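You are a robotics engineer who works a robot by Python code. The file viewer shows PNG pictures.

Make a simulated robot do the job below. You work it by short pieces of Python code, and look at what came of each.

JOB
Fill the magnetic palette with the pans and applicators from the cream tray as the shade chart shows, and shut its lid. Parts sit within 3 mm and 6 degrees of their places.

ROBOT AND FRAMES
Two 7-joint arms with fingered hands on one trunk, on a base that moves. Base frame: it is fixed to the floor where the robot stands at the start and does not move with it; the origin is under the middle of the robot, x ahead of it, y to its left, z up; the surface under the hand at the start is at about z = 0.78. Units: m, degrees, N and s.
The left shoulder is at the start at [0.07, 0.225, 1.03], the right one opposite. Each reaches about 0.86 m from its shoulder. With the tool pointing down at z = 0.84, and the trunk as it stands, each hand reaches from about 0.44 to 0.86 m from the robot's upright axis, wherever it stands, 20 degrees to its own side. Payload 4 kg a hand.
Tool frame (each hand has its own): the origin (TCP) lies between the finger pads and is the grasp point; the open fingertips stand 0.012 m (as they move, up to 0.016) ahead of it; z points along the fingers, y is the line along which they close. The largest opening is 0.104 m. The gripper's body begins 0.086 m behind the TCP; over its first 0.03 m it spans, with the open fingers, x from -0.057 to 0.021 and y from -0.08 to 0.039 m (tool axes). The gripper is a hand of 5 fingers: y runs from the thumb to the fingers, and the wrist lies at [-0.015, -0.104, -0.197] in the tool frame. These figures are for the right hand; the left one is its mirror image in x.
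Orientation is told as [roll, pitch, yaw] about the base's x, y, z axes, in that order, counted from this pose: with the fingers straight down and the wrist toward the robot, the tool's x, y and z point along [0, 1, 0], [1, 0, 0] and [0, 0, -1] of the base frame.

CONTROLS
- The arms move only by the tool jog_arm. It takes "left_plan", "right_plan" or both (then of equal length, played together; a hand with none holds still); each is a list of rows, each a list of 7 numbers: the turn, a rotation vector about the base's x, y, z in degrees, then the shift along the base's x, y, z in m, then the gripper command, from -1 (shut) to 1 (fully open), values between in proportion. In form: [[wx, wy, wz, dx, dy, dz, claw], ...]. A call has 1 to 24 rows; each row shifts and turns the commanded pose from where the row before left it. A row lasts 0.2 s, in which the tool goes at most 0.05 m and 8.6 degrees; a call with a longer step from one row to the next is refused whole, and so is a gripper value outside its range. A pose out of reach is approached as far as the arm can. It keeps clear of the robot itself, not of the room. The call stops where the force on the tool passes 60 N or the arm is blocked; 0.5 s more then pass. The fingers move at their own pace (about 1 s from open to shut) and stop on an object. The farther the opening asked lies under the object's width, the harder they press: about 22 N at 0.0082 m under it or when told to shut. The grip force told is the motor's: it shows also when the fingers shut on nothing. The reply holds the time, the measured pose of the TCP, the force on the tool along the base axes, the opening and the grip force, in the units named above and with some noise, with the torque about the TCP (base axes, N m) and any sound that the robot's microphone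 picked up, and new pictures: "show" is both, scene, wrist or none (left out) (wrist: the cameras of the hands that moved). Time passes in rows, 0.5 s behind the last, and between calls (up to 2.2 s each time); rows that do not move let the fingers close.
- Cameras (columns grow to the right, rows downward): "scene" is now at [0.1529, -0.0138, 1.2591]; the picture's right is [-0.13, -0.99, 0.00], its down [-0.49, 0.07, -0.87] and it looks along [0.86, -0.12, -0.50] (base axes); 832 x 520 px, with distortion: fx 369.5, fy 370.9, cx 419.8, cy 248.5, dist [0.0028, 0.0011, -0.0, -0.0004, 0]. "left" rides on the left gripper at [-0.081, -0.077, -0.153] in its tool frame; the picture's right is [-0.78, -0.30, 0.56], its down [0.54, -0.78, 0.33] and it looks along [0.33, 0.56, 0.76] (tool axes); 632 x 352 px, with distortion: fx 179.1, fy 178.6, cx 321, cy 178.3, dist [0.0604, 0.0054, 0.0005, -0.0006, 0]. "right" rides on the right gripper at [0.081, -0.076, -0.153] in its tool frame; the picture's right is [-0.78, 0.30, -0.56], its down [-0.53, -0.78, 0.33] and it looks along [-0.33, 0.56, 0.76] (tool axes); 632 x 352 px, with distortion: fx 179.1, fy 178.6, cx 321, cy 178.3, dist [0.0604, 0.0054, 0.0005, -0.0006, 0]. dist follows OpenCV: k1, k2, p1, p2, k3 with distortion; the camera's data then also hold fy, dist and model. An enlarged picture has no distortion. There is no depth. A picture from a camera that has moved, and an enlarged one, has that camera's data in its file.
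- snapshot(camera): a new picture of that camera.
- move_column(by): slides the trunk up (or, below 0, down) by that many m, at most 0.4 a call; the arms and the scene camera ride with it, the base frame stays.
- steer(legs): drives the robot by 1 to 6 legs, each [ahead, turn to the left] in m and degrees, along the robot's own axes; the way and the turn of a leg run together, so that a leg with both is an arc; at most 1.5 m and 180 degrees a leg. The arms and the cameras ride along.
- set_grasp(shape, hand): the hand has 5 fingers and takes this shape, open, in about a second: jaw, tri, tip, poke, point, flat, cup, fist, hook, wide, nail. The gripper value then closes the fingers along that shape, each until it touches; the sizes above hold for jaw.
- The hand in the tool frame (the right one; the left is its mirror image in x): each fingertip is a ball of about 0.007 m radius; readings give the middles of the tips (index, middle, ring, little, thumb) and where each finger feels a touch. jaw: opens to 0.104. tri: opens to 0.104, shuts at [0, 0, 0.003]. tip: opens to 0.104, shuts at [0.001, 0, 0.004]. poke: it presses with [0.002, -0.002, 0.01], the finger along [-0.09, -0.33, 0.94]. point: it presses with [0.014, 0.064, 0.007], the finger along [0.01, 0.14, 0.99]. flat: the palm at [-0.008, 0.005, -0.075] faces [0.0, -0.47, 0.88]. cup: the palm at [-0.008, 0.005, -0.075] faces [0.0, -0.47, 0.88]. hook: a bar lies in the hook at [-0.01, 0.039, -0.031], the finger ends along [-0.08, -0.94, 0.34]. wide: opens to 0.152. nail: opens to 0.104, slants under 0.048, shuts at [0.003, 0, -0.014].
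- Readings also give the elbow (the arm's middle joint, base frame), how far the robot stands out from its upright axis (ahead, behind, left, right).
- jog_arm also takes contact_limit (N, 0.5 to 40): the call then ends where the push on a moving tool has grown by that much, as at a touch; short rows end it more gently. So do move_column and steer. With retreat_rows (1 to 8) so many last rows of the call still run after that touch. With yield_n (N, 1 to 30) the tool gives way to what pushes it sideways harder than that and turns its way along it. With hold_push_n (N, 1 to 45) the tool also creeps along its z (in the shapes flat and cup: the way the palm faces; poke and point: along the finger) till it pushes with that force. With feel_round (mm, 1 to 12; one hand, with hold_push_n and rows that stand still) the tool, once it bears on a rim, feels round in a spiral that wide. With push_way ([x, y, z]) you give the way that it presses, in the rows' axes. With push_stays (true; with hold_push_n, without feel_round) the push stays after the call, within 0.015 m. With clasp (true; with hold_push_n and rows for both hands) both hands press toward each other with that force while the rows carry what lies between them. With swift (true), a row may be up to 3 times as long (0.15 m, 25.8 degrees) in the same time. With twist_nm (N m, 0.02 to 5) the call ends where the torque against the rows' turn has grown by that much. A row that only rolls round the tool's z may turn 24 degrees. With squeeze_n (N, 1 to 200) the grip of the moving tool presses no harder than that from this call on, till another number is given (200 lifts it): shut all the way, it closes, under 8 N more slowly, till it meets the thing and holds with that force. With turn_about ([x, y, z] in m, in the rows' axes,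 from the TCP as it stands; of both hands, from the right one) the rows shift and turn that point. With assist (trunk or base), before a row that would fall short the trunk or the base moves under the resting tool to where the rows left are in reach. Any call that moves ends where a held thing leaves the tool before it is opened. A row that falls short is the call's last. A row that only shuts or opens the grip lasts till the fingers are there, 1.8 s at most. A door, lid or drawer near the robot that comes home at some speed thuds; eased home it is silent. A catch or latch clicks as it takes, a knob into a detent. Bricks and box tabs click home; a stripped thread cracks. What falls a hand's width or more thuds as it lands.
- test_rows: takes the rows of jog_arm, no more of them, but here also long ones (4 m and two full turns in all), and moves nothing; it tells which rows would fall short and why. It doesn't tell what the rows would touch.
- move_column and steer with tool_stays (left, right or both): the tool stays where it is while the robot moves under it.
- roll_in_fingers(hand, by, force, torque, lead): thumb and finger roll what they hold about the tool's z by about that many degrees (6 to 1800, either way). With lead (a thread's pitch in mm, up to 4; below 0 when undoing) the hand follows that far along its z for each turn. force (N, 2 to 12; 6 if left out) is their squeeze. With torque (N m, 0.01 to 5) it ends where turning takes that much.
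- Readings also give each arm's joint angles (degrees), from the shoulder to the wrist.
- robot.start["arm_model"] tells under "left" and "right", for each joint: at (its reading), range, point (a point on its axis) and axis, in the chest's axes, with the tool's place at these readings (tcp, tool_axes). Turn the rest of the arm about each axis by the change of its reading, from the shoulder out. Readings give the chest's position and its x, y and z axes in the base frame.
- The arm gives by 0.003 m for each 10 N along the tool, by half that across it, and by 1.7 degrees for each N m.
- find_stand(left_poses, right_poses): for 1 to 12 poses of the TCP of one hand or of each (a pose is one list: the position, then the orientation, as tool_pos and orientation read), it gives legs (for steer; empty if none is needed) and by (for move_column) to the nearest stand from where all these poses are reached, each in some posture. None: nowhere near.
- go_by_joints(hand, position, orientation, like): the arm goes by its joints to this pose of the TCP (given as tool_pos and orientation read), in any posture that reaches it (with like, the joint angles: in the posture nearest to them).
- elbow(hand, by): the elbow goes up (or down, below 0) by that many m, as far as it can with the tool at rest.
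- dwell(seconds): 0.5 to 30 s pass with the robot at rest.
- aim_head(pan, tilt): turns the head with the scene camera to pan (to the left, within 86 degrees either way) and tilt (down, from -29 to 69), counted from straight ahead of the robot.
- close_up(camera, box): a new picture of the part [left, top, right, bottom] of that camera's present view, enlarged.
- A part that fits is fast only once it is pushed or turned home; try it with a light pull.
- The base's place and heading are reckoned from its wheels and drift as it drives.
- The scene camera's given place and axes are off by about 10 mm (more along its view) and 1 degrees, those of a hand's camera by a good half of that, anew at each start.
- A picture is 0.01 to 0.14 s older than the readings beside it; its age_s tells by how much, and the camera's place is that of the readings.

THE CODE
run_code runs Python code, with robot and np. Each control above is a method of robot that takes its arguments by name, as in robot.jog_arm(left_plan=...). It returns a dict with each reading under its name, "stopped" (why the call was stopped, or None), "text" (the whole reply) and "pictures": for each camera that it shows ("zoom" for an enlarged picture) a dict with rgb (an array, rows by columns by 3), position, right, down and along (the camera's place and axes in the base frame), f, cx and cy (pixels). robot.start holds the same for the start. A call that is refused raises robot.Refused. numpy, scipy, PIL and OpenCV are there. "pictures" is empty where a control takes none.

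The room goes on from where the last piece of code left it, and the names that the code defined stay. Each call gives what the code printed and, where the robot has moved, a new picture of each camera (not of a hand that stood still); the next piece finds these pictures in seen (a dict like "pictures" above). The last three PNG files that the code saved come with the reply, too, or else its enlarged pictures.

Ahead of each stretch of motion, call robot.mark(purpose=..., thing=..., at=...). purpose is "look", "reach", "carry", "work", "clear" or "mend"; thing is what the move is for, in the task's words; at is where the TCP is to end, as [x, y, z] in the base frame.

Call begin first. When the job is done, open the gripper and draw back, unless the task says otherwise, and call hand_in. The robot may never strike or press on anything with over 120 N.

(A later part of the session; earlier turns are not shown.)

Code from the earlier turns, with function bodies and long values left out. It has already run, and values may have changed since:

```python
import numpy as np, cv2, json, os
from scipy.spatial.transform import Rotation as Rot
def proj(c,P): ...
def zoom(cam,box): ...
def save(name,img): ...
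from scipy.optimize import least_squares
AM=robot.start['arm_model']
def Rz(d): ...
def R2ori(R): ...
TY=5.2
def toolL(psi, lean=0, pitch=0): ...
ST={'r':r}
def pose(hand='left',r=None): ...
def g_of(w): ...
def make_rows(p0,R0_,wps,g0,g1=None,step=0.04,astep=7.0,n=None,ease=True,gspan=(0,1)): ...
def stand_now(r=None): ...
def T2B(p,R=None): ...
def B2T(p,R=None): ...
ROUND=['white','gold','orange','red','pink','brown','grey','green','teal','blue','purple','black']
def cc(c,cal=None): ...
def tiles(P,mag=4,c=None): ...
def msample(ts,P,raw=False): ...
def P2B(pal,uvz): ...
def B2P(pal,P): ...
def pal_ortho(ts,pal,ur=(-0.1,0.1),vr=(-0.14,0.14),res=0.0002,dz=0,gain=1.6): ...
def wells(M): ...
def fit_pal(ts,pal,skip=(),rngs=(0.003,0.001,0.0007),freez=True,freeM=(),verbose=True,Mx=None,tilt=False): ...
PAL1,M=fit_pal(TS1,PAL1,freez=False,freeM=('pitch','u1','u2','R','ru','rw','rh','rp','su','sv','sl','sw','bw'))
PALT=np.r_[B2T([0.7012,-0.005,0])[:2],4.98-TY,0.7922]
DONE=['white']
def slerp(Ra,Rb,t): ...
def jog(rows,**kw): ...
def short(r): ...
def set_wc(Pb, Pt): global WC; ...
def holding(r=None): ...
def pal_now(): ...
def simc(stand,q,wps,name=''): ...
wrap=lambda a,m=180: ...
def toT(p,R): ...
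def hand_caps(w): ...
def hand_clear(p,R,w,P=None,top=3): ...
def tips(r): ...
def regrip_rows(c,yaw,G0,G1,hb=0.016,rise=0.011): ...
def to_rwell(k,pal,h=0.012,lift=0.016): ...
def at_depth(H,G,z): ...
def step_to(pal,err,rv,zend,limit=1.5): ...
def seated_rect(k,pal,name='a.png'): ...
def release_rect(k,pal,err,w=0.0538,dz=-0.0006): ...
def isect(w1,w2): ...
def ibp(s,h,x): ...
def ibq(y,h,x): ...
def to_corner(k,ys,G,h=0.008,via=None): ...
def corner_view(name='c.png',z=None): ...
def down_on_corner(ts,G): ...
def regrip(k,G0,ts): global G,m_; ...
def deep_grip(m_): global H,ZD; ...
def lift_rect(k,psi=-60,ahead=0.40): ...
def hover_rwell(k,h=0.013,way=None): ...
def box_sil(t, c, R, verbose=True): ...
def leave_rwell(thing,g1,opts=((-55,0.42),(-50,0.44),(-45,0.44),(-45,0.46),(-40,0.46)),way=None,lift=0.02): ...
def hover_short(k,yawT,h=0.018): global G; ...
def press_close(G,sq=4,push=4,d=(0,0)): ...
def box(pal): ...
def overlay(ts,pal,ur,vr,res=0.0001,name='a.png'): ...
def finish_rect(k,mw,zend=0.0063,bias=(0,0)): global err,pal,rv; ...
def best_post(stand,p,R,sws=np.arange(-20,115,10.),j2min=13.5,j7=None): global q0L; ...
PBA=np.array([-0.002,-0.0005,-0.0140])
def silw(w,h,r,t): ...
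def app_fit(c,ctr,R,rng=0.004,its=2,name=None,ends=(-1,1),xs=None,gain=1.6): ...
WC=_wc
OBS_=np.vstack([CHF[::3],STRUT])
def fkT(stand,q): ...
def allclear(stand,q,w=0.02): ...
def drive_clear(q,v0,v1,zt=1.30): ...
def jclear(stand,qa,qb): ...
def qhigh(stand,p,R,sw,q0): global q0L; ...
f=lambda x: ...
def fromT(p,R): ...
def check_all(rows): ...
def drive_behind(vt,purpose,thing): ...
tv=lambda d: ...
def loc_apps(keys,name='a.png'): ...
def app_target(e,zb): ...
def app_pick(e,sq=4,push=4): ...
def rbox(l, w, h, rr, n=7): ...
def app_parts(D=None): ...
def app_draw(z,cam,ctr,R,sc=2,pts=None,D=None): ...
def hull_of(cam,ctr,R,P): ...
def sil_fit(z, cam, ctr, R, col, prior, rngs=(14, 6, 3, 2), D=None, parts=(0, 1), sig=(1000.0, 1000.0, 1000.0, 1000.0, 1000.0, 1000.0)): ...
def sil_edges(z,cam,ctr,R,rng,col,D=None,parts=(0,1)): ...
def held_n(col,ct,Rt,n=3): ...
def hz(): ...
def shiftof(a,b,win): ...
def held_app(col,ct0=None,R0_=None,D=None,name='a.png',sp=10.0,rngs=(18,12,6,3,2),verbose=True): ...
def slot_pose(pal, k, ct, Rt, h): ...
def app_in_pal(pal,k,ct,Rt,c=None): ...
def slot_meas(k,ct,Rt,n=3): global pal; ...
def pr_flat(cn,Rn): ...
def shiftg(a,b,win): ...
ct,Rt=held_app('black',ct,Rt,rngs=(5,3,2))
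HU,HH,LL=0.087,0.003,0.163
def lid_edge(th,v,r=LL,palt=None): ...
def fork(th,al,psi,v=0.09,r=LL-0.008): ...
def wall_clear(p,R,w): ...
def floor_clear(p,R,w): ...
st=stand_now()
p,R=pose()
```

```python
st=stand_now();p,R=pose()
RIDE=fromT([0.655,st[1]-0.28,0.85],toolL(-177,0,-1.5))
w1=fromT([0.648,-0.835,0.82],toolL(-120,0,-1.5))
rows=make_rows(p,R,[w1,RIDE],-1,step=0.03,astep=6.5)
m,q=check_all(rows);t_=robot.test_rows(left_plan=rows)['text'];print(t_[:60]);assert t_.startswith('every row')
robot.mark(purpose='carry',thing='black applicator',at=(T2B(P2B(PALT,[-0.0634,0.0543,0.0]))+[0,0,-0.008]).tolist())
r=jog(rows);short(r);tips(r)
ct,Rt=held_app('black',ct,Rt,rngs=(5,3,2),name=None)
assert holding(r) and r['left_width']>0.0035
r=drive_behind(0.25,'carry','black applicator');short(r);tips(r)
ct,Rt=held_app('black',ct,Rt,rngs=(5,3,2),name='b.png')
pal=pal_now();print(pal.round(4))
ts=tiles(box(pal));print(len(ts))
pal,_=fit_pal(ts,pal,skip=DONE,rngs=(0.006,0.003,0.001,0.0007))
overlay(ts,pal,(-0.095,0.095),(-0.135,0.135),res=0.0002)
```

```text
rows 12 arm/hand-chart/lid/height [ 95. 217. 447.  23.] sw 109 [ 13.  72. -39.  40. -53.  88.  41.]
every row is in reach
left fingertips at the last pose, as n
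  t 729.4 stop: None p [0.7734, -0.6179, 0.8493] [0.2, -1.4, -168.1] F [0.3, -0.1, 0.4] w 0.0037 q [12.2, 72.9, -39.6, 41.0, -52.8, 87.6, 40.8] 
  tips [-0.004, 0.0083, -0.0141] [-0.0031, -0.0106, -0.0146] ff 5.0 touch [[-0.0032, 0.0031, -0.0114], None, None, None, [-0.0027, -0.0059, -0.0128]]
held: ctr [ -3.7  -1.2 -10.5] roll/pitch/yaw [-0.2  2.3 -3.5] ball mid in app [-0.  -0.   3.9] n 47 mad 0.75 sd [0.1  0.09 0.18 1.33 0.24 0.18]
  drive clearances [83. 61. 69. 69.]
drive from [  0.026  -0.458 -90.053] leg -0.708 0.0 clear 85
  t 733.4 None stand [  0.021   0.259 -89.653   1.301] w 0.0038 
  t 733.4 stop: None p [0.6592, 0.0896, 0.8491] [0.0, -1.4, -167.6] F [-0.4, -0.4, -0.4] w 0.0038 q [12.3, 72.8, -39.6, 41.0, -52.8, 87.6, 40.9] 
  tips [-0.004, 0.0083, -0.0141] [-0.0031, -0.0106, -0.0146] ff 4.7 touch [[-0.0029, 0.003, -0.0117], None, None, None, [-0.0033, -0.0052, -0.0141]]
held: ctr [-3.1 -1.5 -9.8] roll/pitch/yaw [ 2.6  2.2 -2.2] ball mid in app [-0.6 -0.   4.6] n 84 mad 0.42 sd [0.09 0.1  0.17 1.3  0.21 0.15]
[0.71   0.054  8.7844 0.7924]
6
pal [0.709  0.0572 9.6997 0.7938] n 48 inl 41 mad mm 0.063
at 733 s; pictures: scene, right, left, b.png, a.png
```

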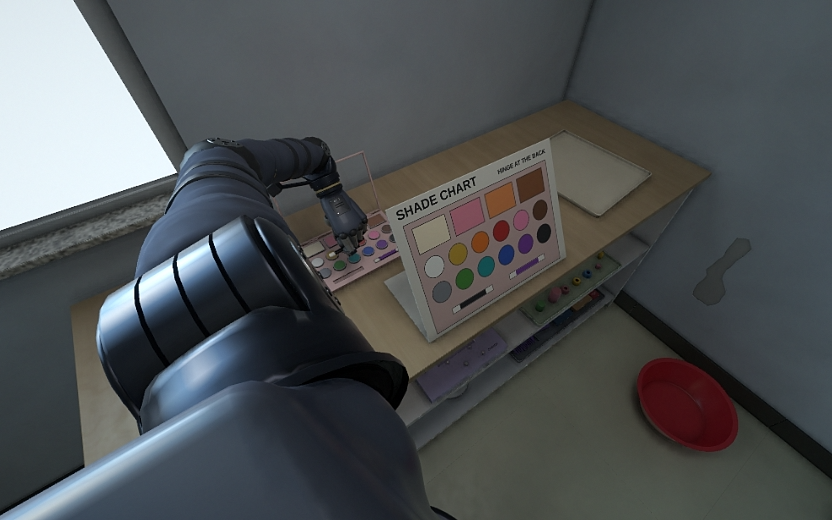

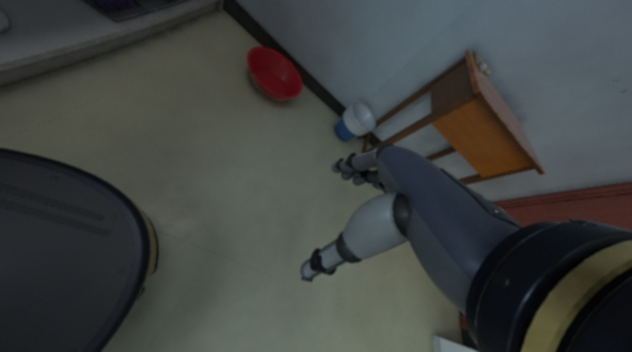

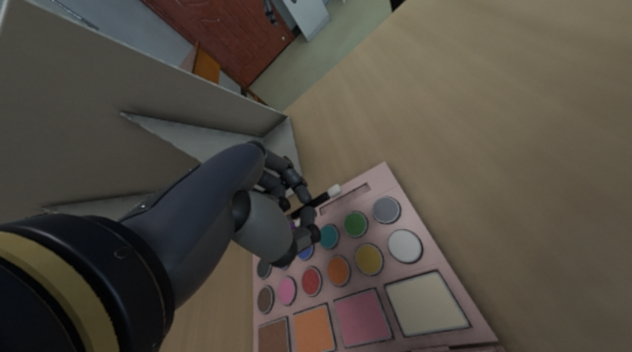

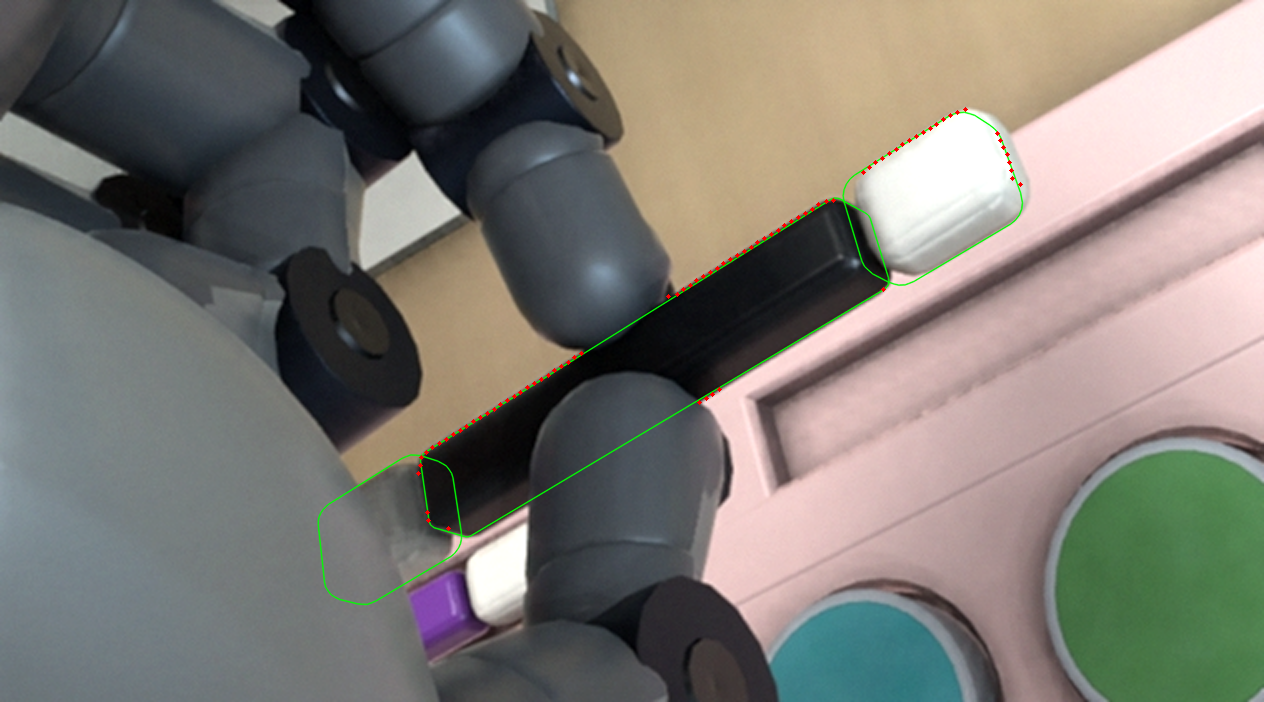

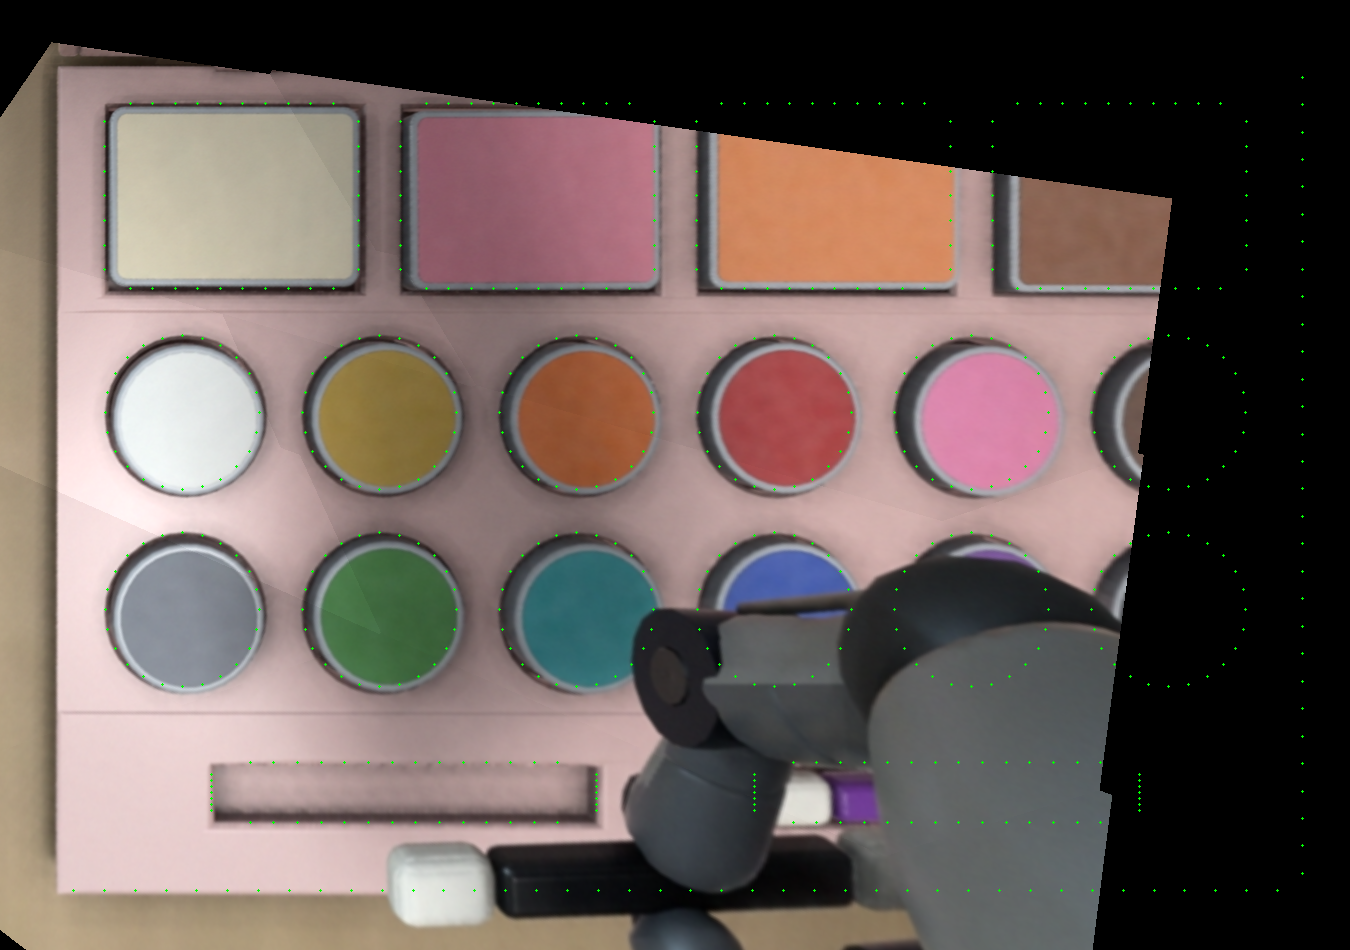

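```python
M2=dict(Ro=0.01615,rw=0.0261,rh=0.0192,sl=0.0391,sw=0.0065,su=-0.0637)
def edges2(M2,slots):
    W=wells(M);P=[];N=[];K=[]
    for k_ in ROUND:
        for a in np.radians(np.arange(0,360,12)): n=np.array([np.cos(a),np.sin(a)]);P.append(W[k_]+M2['Ro']*n);N.append(n);K.append('round')
    def rect(c,hu,hv,kind,nu,nv):
        for s_ in(-1,1):
            for t in np.linspace(-.8,.8,nv): P.append(c+[s_*hu,t*hv]);N.append([s_,0]);K.append(kind)
            for t in np.linspace(-.7,.7,nu): P.append(c+[t*hu,s_*hv]);N.append([0,s_]);K.append(kind)
    for k_ in ['creamR','pinkR','orangeR','brownR']: rect(W[k_],M2['rh'],M2['rw'],'rect',7,9)
    for k_ in slots: rect(np.array([M2['su'],W[k_][1]]),M2['sw'],M2['sl'],'slot',4,14)
    return np.array(P),np.array(N,float),np.array(K)
def fit_pal2(ts,pal,slots=(),rngs=(0.0016,0.0008,0.0005),free=(),verbose=True,zsig=0.02,z0=None):
    pal=np.array(pal,float);m=dict(M2);cam=cc(ts[0])['position'];z0=pal[3] if z0 is None else z0
    for rng in rngs:
        P,N,K=edges2(m,slots);cp=B2P(pal,cam)
        par=((P-cp[:2])*N).sum(1)/cp[2]   # >0: far side, hidden by the raised pan
        a=np.arange(-rng-0.001,rng+0.00101,0.00005);X=P[:,None]+a[None,:,None]*N[:,None];X=P2B(pal,np.concatenate([X,np.zeros(X.shape[:2]+(1,))],-1))
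        C=msample(ts,X);S=C[...,0];G=np.gradient(S,axis=1);G[:,:20]=-9;G[:,-20:]=-9;G=np.nan_to_num(G,nan=-9);j=G.argmax(1);i=np.arange(len(P))
        ins=C[i,np.maximum(j-9,0)];out=C[i,np.minimum(j+16,len(a)-1)]
        pink=(out[:,0]>out[:,1]*1.1)&(out[:,0]<out[:,1]*1.5)&(np.abs(out[:,1]-out[:,2])<0.12*out[:,1])
        ok=np.isfinite(C).all((1,2))&pink&(ins[:,0]<out[:,0]*0.8)&(j>20)&(j<len(a)-21)&((par<0.12)|(K=='slot'))
        E=X[i,j];D=E[ok]-cam;p0=pal.copy();m0=dict(m)
        def fun(x):
            pl=p0+np.r_[x[0],x[1],np.degrees(x[2]*10),x[3]];mm=dict(m0)
            for n_,k_ in enumerate(free): mm[k_]=m0[k_]+x[4+n_]
            Pm=edges2(mm,slots)[0] if free else P
            Y=B2P(pl,cam+D*((pl[3]-cam[2])/D[:,2])[:,None])[:,:2];fun.o=pl,mm
            return np.r_[((Y-Pm[ok])*N[ok]).sum(1)/0.00012,(pl[3]-z0)/zsig]
        s_=least_squares(fun,np.zeros(4+len(free)),loss='cauchy',f_scale=max(1,rng/0.001*2),x_scale=0.001);res=fun(s_.x)[:-1];pal,m=fun.o
    if verbose: print('pal2',pal.round(4),{k_:int((K[ok]==k_).sum()) for k_ in set(K)},'mad %.3f'%(np.median(np.abs(res))*0.12),{k_:round(m[k_]*1e3,2) for k_ in free})
    fit_pal2.m=m;fit_pal2.E=E[ok]
    return pal
def overlay2(ts,pal,ur,vr,res=0.0001,name='a.png',extra=None):
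    im=np.ascontiguousarray(pal_ortho(ts,pal,ur,vr,res=res));P,N,K=edges2(M2,['blackA','purpleA'])
    px=lambda q:(int(round((vr[1]-q[1])/res)),int(round((ur[1]-q[0])/res)))
    for q in P: cv2.circle(im,px(q),1,(0,255,0),-1)
    for q in B2P(pal,fit_pal2.E): cv2.circle(im,px(q),1,(255,0,0),-1)
    save(name,im)
pl=fit_pal2(ts,pal,slots=['blackA'],free=('Ro','rw','rh','sl','sw','su'),rngs=(0.002,0.0012,0.0008,0.0005))
overlay2(ts,pl,(-0.095,0.095),(-0.06,0.135),res=0.00015)
```

```text
pal2 [0.7082 0.0563 9.5834 0.7938] {np.str_('slot'): 17, np.str_('round'): 146, np.str_('rect'): 59} mad 0.049 {'Ro': np.float64(16.17), 'rw': np.float64(26.19), 'rh': np.float64(19.2), 'sl': np.float64(38.01), 'sw': np.float64(6.43), 'su': np.float64(-62.23)}
at 733 s; pictures: a.png
```

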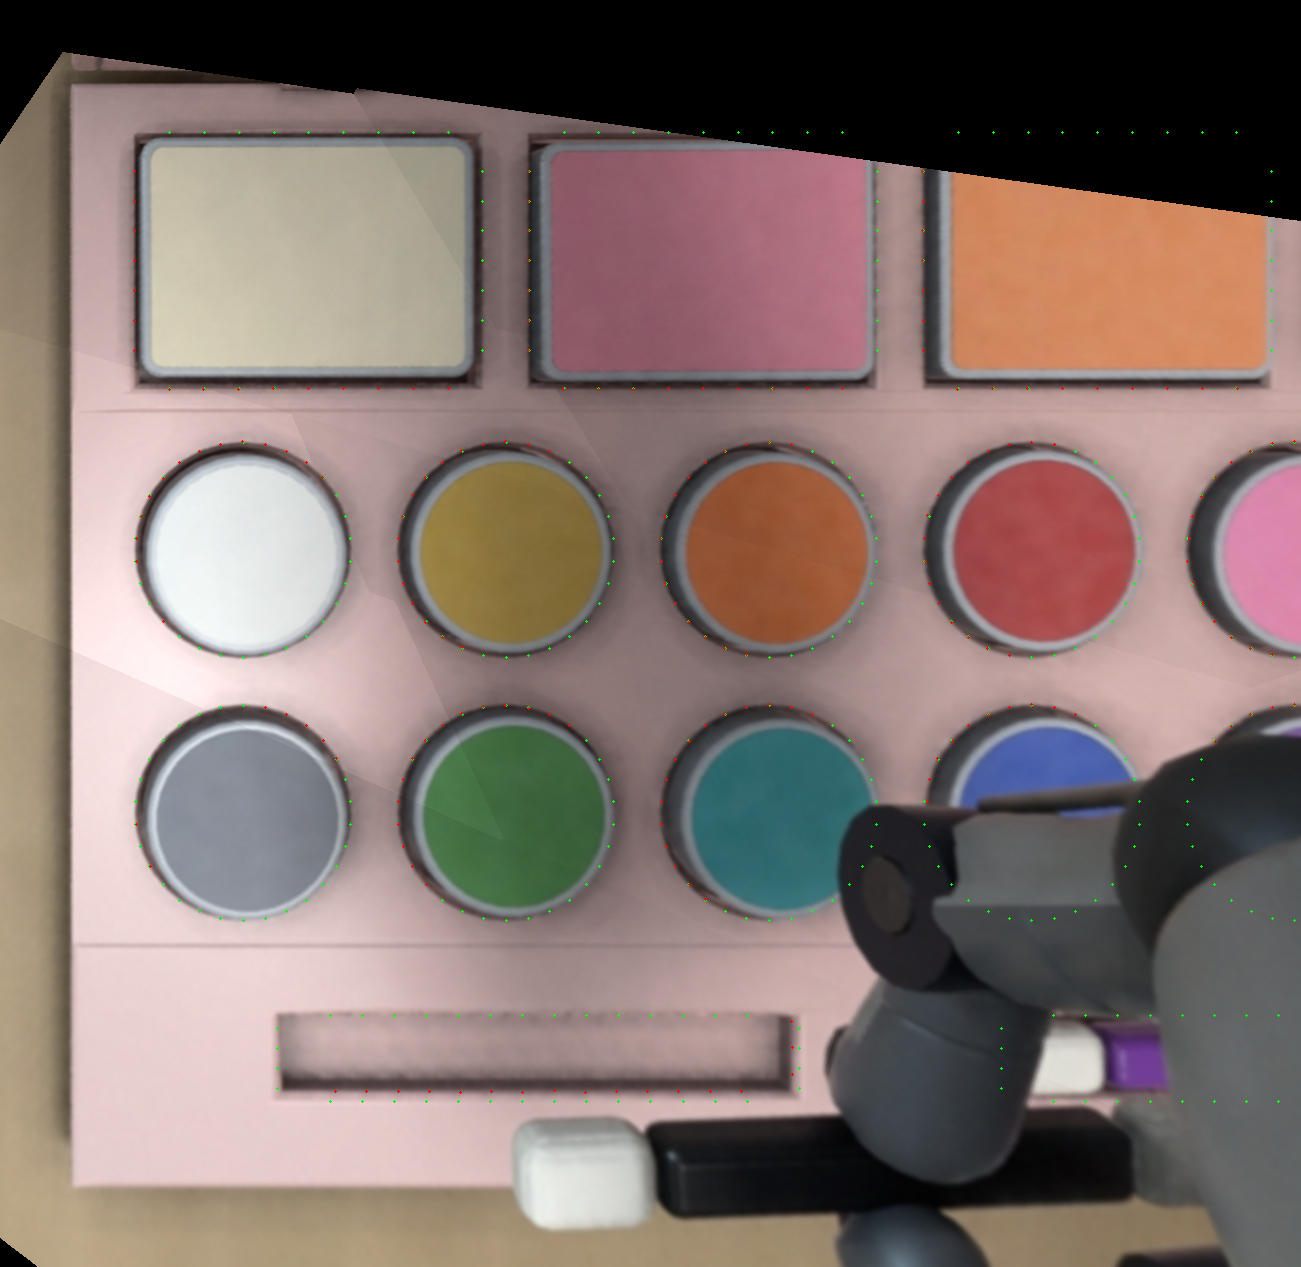

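```python
M2.update(Ro=0.01617,rw=0.02619,su=-0.0634)
pal=fit_pal2(ts,pl)
def unbias(ct,Rt): return ct+Rt@[0.00044,0,0],Rt@Rot.from_rotvec(np.radians([0,-2.4,1.2])).as_matrix()
def slot_pose(pal,k,ct,Rt,h,pitch=0.0):
    Rl=toolL(-90,0,pitch);x=Rl@Rt[:,0];dy=np.degrees(np.arctan2(x[1],x[0]))
    Rg=Rz(pal[2]-90-dy)@Rl;return P2B(pal,[*wells(M)[k],h])-Rg@ct,Rg
def slot_meas(k,ct,Rt,n=2):
    global pal,ts
    O=[]
    for i in range(n):
        c=robot.snapshot(camera='left')['pictures']['left'];ts=tiles(box(pal),c=c);pl=fit_pal2(ts,pal,rngs=(0.002,0.001,0.0005))
        o,y,pt=app_in_pal(pl,k,ct,Rt,ts[0]);O.append([*o*1e3,y,pt,*pl])
    O=np.array(O);pal=O[:,5:].mean(0);return O[:,:5].mean(0)
k='blackA';cu,Ru=unbias(ct,Rt)
tg,Rg=slot_pose(pal,k,cu,Ru,0.009)
p,R=pose();mid=p*0.2+tg*0.8;mid[2]=tg[2]+0.022
rows=make_rows(p,R,[(mid,slerp(R,Rg,0.9)),(tg,Rg)],-1,step=0.022)
m,q=check_all(rows);print(R2ori(Rg),toT(tg,Rg)[0]);assert m[0]>0.04 and m[1]>0.03
robot.mark(purpose='carry',thing='black applicator',at=slot_pose(pal,k,cu,Ru,0.003)[0].tolist())
r=jog(rows);short(r);tips(r)
ct,Rt=held_app('black',ct,Rt,name='b.png',rngs=(6,3,2));cu,Ru=unbias(ct,Rt)
o=slot_meas(k,cu,Ru);print(o.round(2))
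overlay2(ts,pal,(-0.095,-0.03),(-0.01,0.13),res=0.0001)
```

```text
pal2 [0.7082 0.0563 9.5815 0.7938] {np.str_('round'): 146, np.str_('rect'): 59} mad 0.050 {}
  rows 4 arm/hand-chart/lid/height [123.  50.  65.  14.] sw 112 [ 10.  68. -41.  41. -54.  81.  38.]
[   0.        0.     -169.3159] [ 0.6302 -0.0101  0.7931]
  t 734.7 stop: None p [0.6352, 0.0954, 0.7929] [0.3, -0.1, -169.2] F [0.2, -0.4, 0.1] w 0.0038 q [9.7, 68.3, -40.9, 41.1, -54.0, 81.3, 38.2] 
  tips [-0.004, 0.0083, -0.0141] [-0.0031, -0.0106, -0.0146] ff 5.1 touch [[-0.0028, 0.0029, -0.0113], None, None, None, [-0.0031, -0.0056, -0.0133]]
held: ctr [ -3.3  -1.8 -10.2] roll/pitch/yaw [ 8.   2.5 -2.3] ball mid in app [-0.4  0.   4.2] n 129 mad 0.47 sd [0.08 0.07 0.14 1.2  0.16 0.15]
pal2 [0.7073 0.0562 9.5725 0.7931] {np.str_('round'): 103, np.str_('rect'): 16} mad 0.043 {}
pal2 [0.7073 0.0562 9.5774 0.793 ] {np.str_('round'): 105, np.str_('rect'): 16} mad 0.039 {}
[-0.5  -1.77 11.39 -0.19  0.23]
at 735 s; pictures: scene, left, b.png, a.png
```

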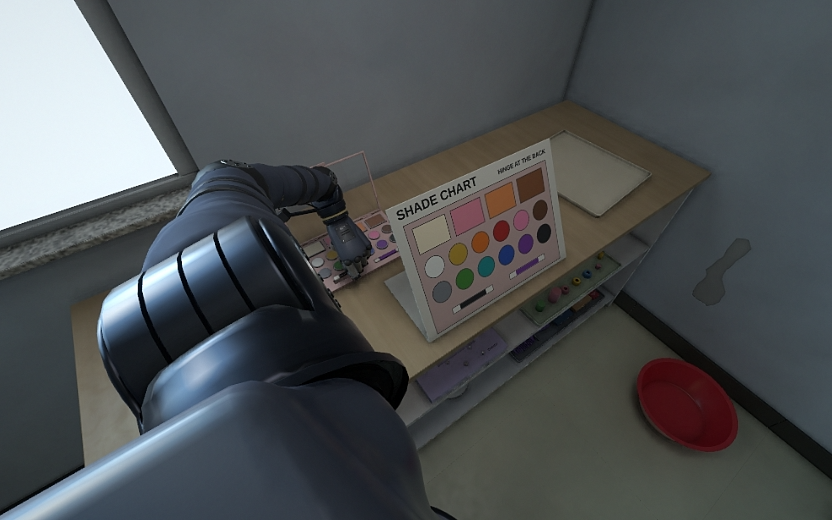

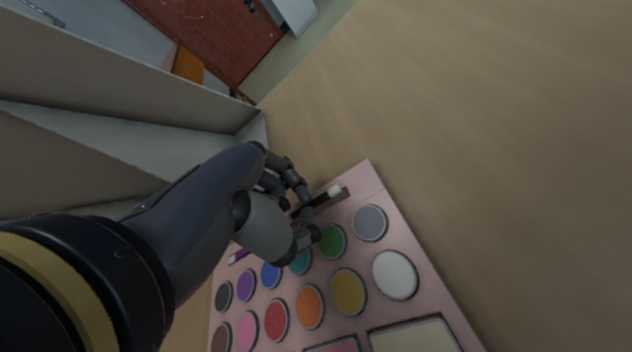

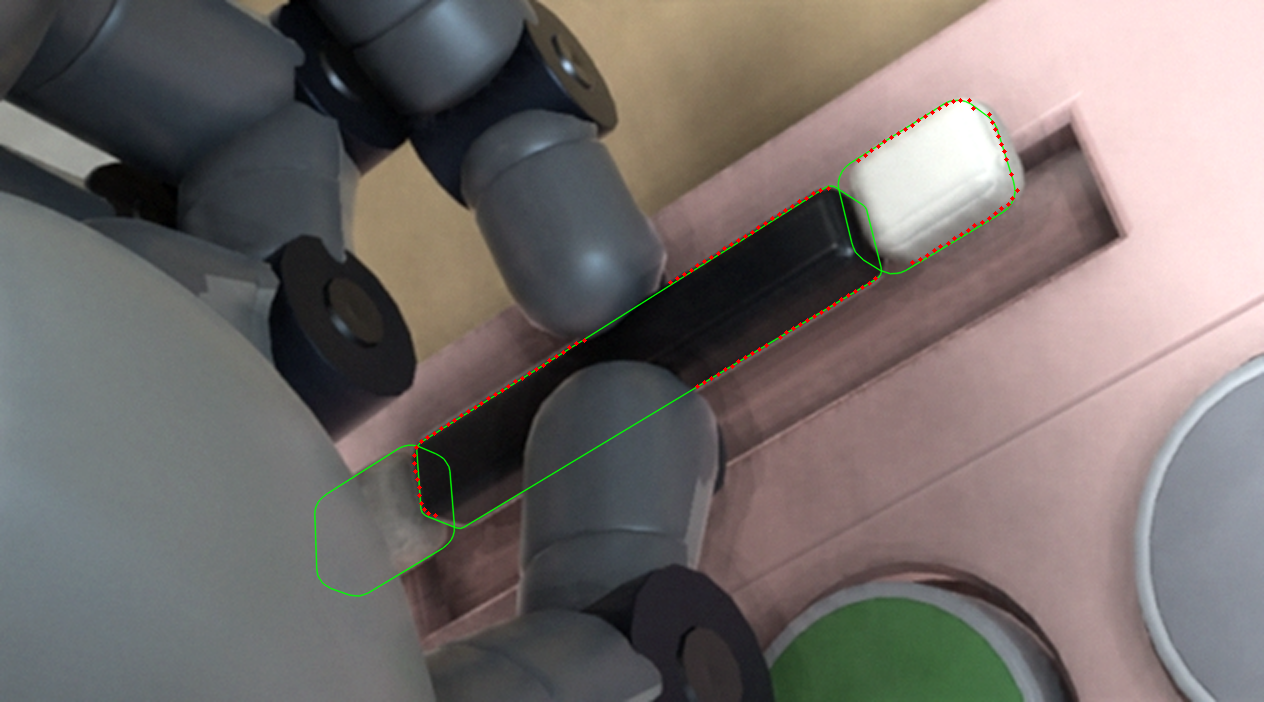

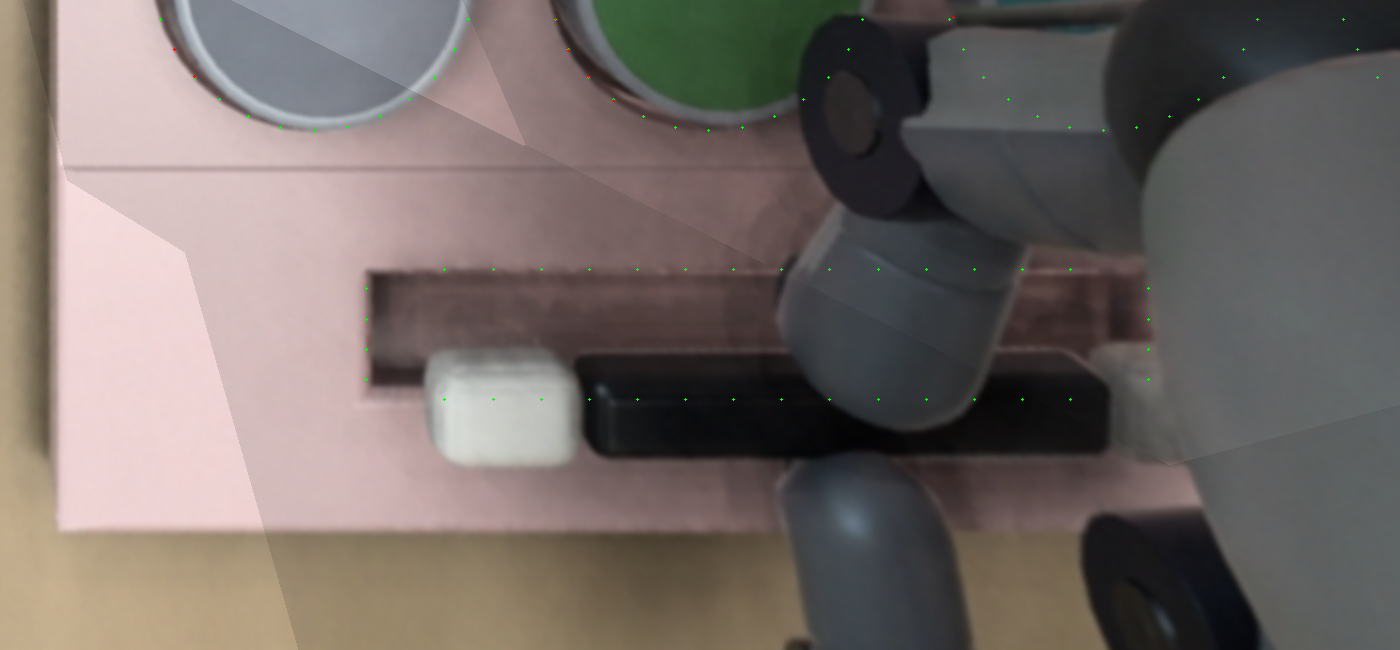

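```python
d=Rz(pal[2])@np.array([0.0003,0.0017,0]);dz=-0.0074
rows=[[0,0,0,d[0]*.8,d[1]*.8,dz*.45,-1],[0,0,0,d[0]*.2,d[1]*.2,dz*.35,-1],[0,0,0,0,0,dz*.2,-1]]
r=jog(rows,contact_limit=2.0);short(r);tips(r)
ct,Rt=held_app('black',ct,Rt,name='b.png',rngs=(6,3,2));cu,Ru=unbias(ct,Rt)
o=slot_meas(k,cu,Ru);print(o.round(2))
overlay2(ts,pal,(-0.095,-0.03),(-0.01,0.13),res=0.0001)
```

```text
t 735.5 stop: None p [0.635, 0.0976, 0.7872] [0.3, -0.1, -169.2] F [0.3, 1.4, 0.1] w 0.0038 q [10.4, 67.0, -41.2, 39.0, -54.6, 81.6, 37.1] 
  tips [-0.004, 0.0083, -0.0141] [-0.0031, -0.0106, -0.0146] ff 4.7 touch [[-0.0035, 0.0035, -0.0111], None, None, None, [-0.0025, -0.0059, -0.0133]]
held: ctr [-3.5 -1.5 -9.7] roll/pitch/yaw [ 3.4  0.6 -1.1] ball mid in app [-0.1  0.   4.7] n 106 mad 0.49 sd [0.1  0.11 0.19 1.52 0.23 0.16]
pal2 [0.7073 0.056  9.6903 0.7929] {np.str_('round'): 100, np.str_('rect'): 13} mad 0.048 {}
pal2 [0.7073 0.0561 9.6843 0.7929] {np.str_('round'): 100, np.str_('rect'): 13} mad 0.044 {}
[-0.18  0.55  4.    1.02  2.06]
at 736 s; pictures: scene, left, b.png, a.png
```

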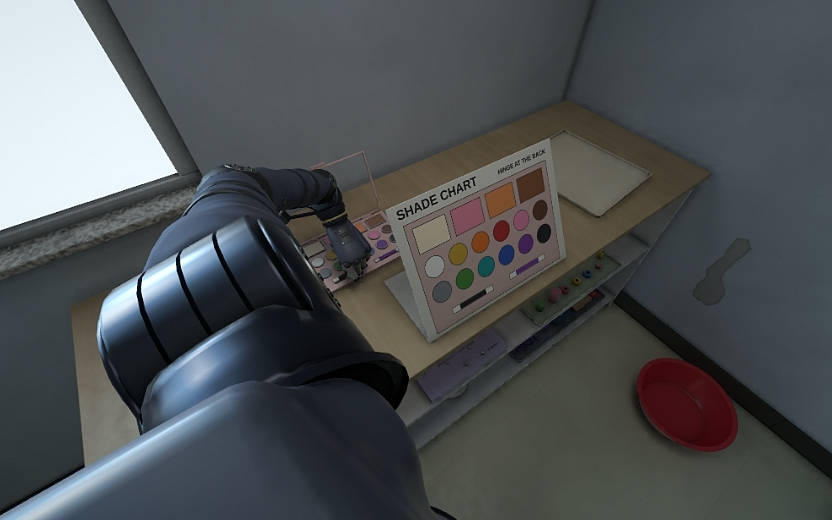

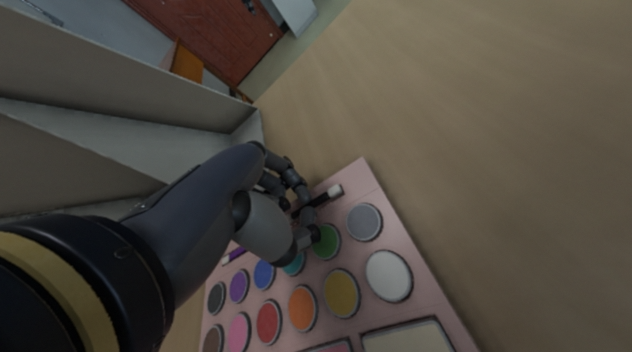

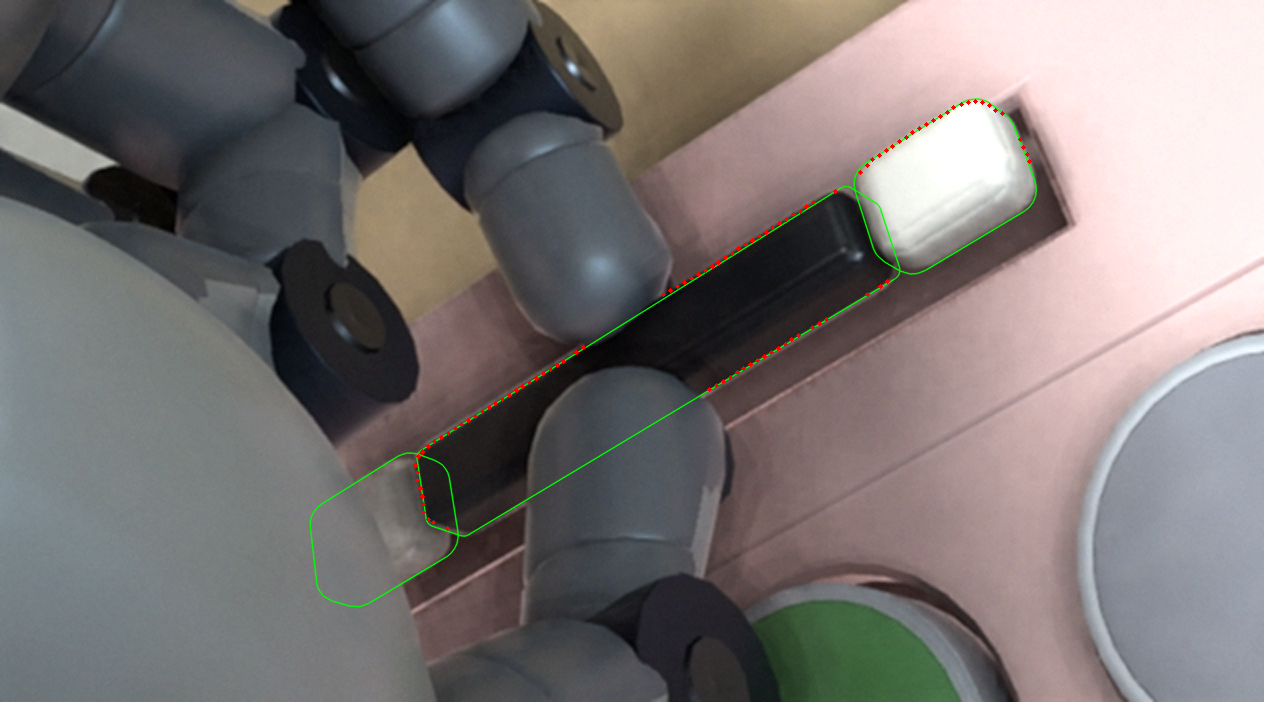

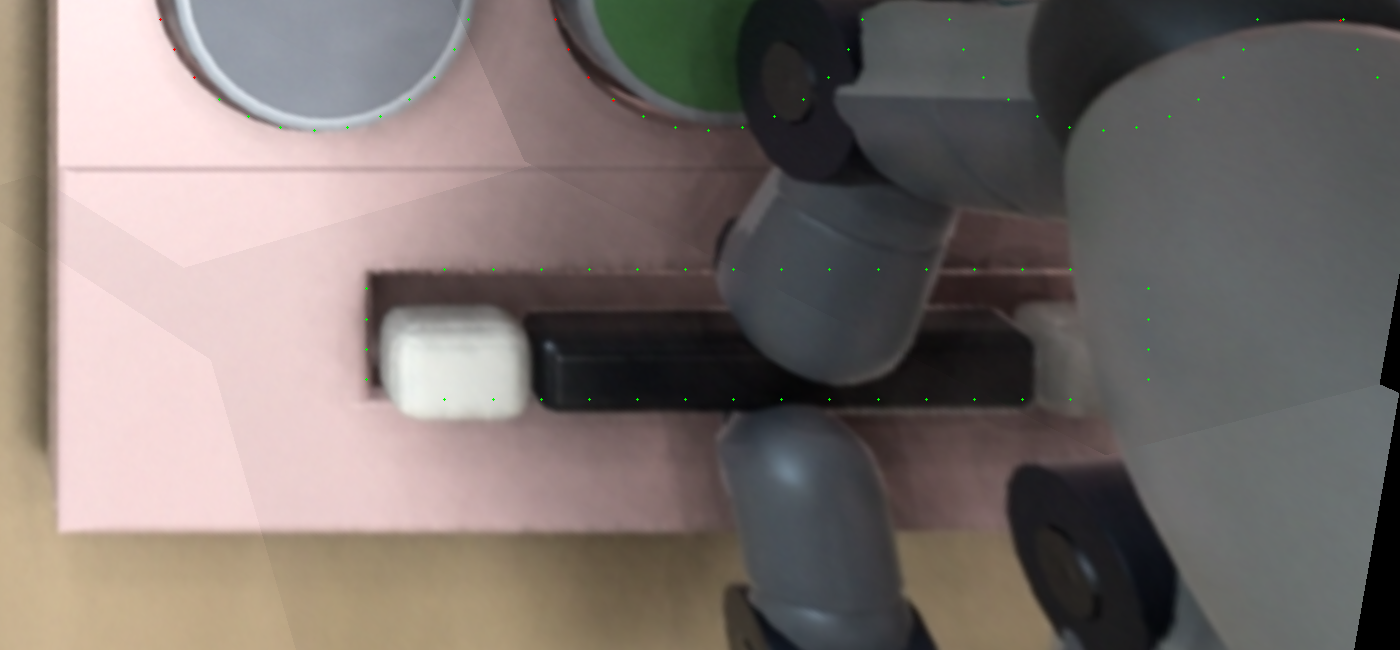

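```python
d=Rz(pal[2])@np.array([0,-0.0004,0]);go=g_of(0.011)
r=jog([[0,0,0,d[0],d[1],-0.0006,-1],[0,0,0,0,0,0,-1],[0,0,0,0,0,0,go]]);short(r);tips(r)
z=hz();save('a.png',np.clip(z['rgb']*1.5,0,255).astype(np.uint8))
```

```text
t 737.0 stop: None p [0.6357, 0.0981, 0.7854] [0.3, -0.1, -169.2] F [0.1, 0.5, -0.3] w 0.0101 q [10.6, 66.8, -41.3, 38.7, -54.8, 81.7, 37.0] 
  tips [-0.0042, 0.0117, -0.0129] [-0.0032, -0.0133, -0.0142] ff 0.0 touch None
at 737 s; pictures: scene, left, a.png
```

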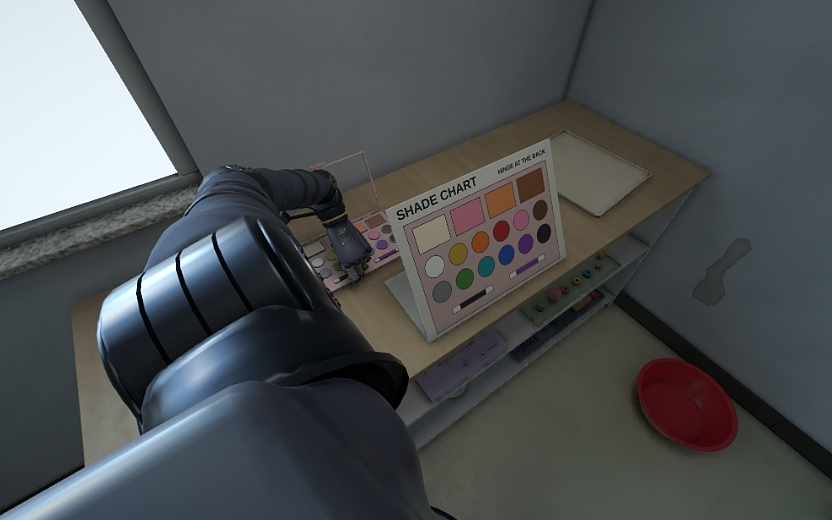

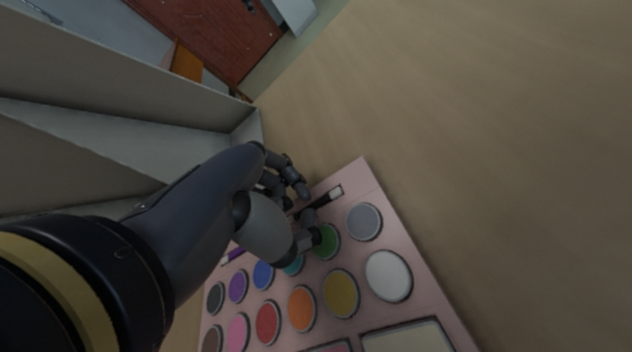

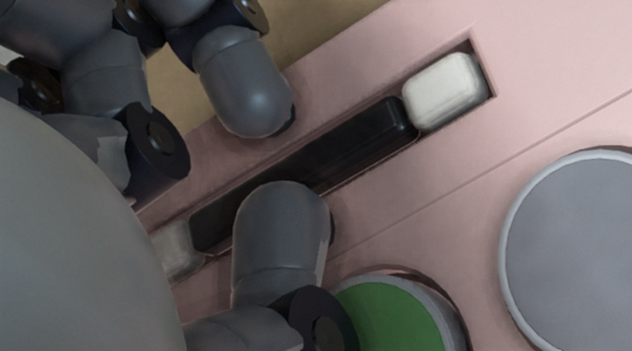

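```python
DONE.append('blackA')
palB=pal.copy()
print('palette in map',B2T([pal[0],pal[1],0]),pal[2]-TY+WC[2],PALT)
# tie the map to the palette as seen now
Pb=P2B(pal,[[0,0.1,0],[0,-0.1,0]]);Pt=P2B(PALT,[[0,0.1,0],[0,-0.1,0]])
WC_old=WC.copy();set_wc(Pb,Pt);st=stand_now();print(np.round(st,3))
q=np.array(ST['r']['left_joint angles'])
lo,hi=np.array(AM['left']['range']).T
def both_wrists(q):
    a=np.array(q,float);b=a.copy();b[4]=wrap(b[4]+180);b[5]=-b[5];b[6]=wrap(b[6]+180);return a,b
for psi in (-25,-35):
  for sw in (70,85,100):
    print('psi',psi,'sw',sw)
    for th,al in ((108,25),(70,25),(35,35),(10,42)):
        p_,R_=fork(th,al,psi);d,ok,Q=best_post(st,p_,R_,sws=np.arange(-20,sw+1,15.),j7=90)
        if sw in Q: print('    ',th,[x.round().astype(int).tolist() for x in both_wrists(Q[sw])])
        else: print('    ',th,'-')
```

```text
palette in map [ 0.6946 -0.0613  0.    ] 0.6341699484649919 [ 0.6969 -0.0637 -0.2687  0.7924]
  stand [  0.0284   0.2666 -90.5561] change [ 0.0075  0.0081 -0.9029] res mm [0. 0.]
[  0.028   0.267 -90.556   1.3  ]
psi -25 sw 70
     108 [[-43, 41, 49, 85, 9, -33, 56], [-43, 41, 49, 85, 9, 33, 56]]
     70 [[-48, 31, 45, 107, -4, -44, 66], [-48, 31, 45, 107, -4, 44, 66]]
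     35 [[-45, 21, 29, 108, -44, -44, 94], [-45, 21, 29, 108, -44, 44, -86]]
     10 [[-39, 18, 19, 94, 108, 47, -62], [-39, 18, 19, 94, -72, -47, -62]]
psi -25 sw 85
     108 [[-53, 48, 44, 85, 3, -32, 76], [-53, 48, 44, 85, 3, 32, 76]]
     70 [[-57, 40, 42, 107, -8, -45, 84], [-57, 40, 42, 107, -8, 45, 84]]
     35 [[-51, 32, 23, 108, -43, -53, 106], [-51, 32, 23, 108, -43, 53, -74]]
     10 [[-42, 28, 10, 94, 115, 57, -57], [-42, 28, 10, 94, -65, -57, -57]]
psi -25 sw 100
     108 [[-64, 55, 42, 85, -3, -32, 96], [-64, 55, 42, 85, -3, 32, -84]]
     70 -
     35 [[-56, 43, 16, 108, -41, -61, 117], [-56, 43, 16, 108, -41, 61, -63]]
     10 [[-43, 39, 0, 94, 122, 67, -51], [-43, 39, 0, 94, -58, -67, -51]]
psi -35 sw 70
     108 [[-44, 41, 52, 82, 30, -23, 32], [-44, 41, 52, 82, 30, 23, 32]]
     70 [[-49, 29, 49, 104, 9, -32, 50], [-49, 29, 49, 104, 9, 32, 50]]
     35 [[-46, 18, 35, 106, -43, -27, 89], [-46, 18, 35, 106, -43, 27, 89]]
     10 [[-40, 14, 27, 93, -87, -30, 127], [-40, 14, 27, 93, -87, 30, -53]]
psi -35 sw 85
     108 [[-54, 47, 47, 82, 16, -19, 58], [-54, 47, 47, 82, 16, 19, 58]]
     70 [[-59, 37, 45, 104, -2, -31, 73], [-59, 37, 45, 104, -2, 31, 73]]
     35 [[-53, 28, 28, 106, -49, -36, 106], [-53, 28, 28, 106, -49, 36, -74]]
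     10 [[-45, 24, 17, 93, -79, -41, 129], [-45, 24, 17, 93, -79, 41, -51]]
psi -35 sw 100
     108 [[-64, 53, 44, 82, -3, -18, 90], [-64, 53, 44, 82, -3, 18, 90]]
     70 -
     35 [[-59, 38, 22, 106, -49, -45, 118], [-59, 38, 22, 106, -49, 45, -62]]
     10 [[-47, 34, 8, 93, -71, -52, 133], [-47, 34, 8, 93, -71, 52, -47]]
at 737 s; pictures: none, as the robot has not moved
```

```python
s=robot.snapshot(camera='scene')['pictures']['scene']
z=zoom('scene',[290,110,530,260])
im=np.clip(z['rgb']*1.7,0,255).astype(np.uint8).copy()
def line(im,c,A,B,col,n=30):
    P=np.array([T2B(a) for a in np.linspace(A,B,n)]);uv=proj(c,P)
    for q in uv: cv2.circle(im,(int(q[0]),int(q[1])),1,col,-1)
for u,col in((0.84,(0,255,0)),(0.88,(255,0,0)),(0.92,(0,0,255))): line(im,z,[u,-0.7,0.78],[u,0.0,0.78],col)
for v in (-0.1255,0.1255): line(im,z,P2B(PALT,[0.082,v,0]),P2B(PALT,[0.082+0.33*.158,v,0.158]),(255,255,0),12)
line(im,z,P2B(PALT,[0.138,-.1255,0.157]),P2B(PALT,[0.138,.1255,0.157]),(255,255,0),20)
line(im,z,P2B(PALT,[-0.083,-.1255,0]),P2B(PALT,[-0.083,.1255,0]),(255,255,0),20)
save('a.png',cv2.resize(im,None,fx=1.6,fy=1.6))
z2=zoom('scene',[480,40,720,190]);save('b.png',np.clip(z2['rgb']*2.0,0,255).astype(np.uint8))
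```

```text
at 737 s; pictures: a.png, b.png
```

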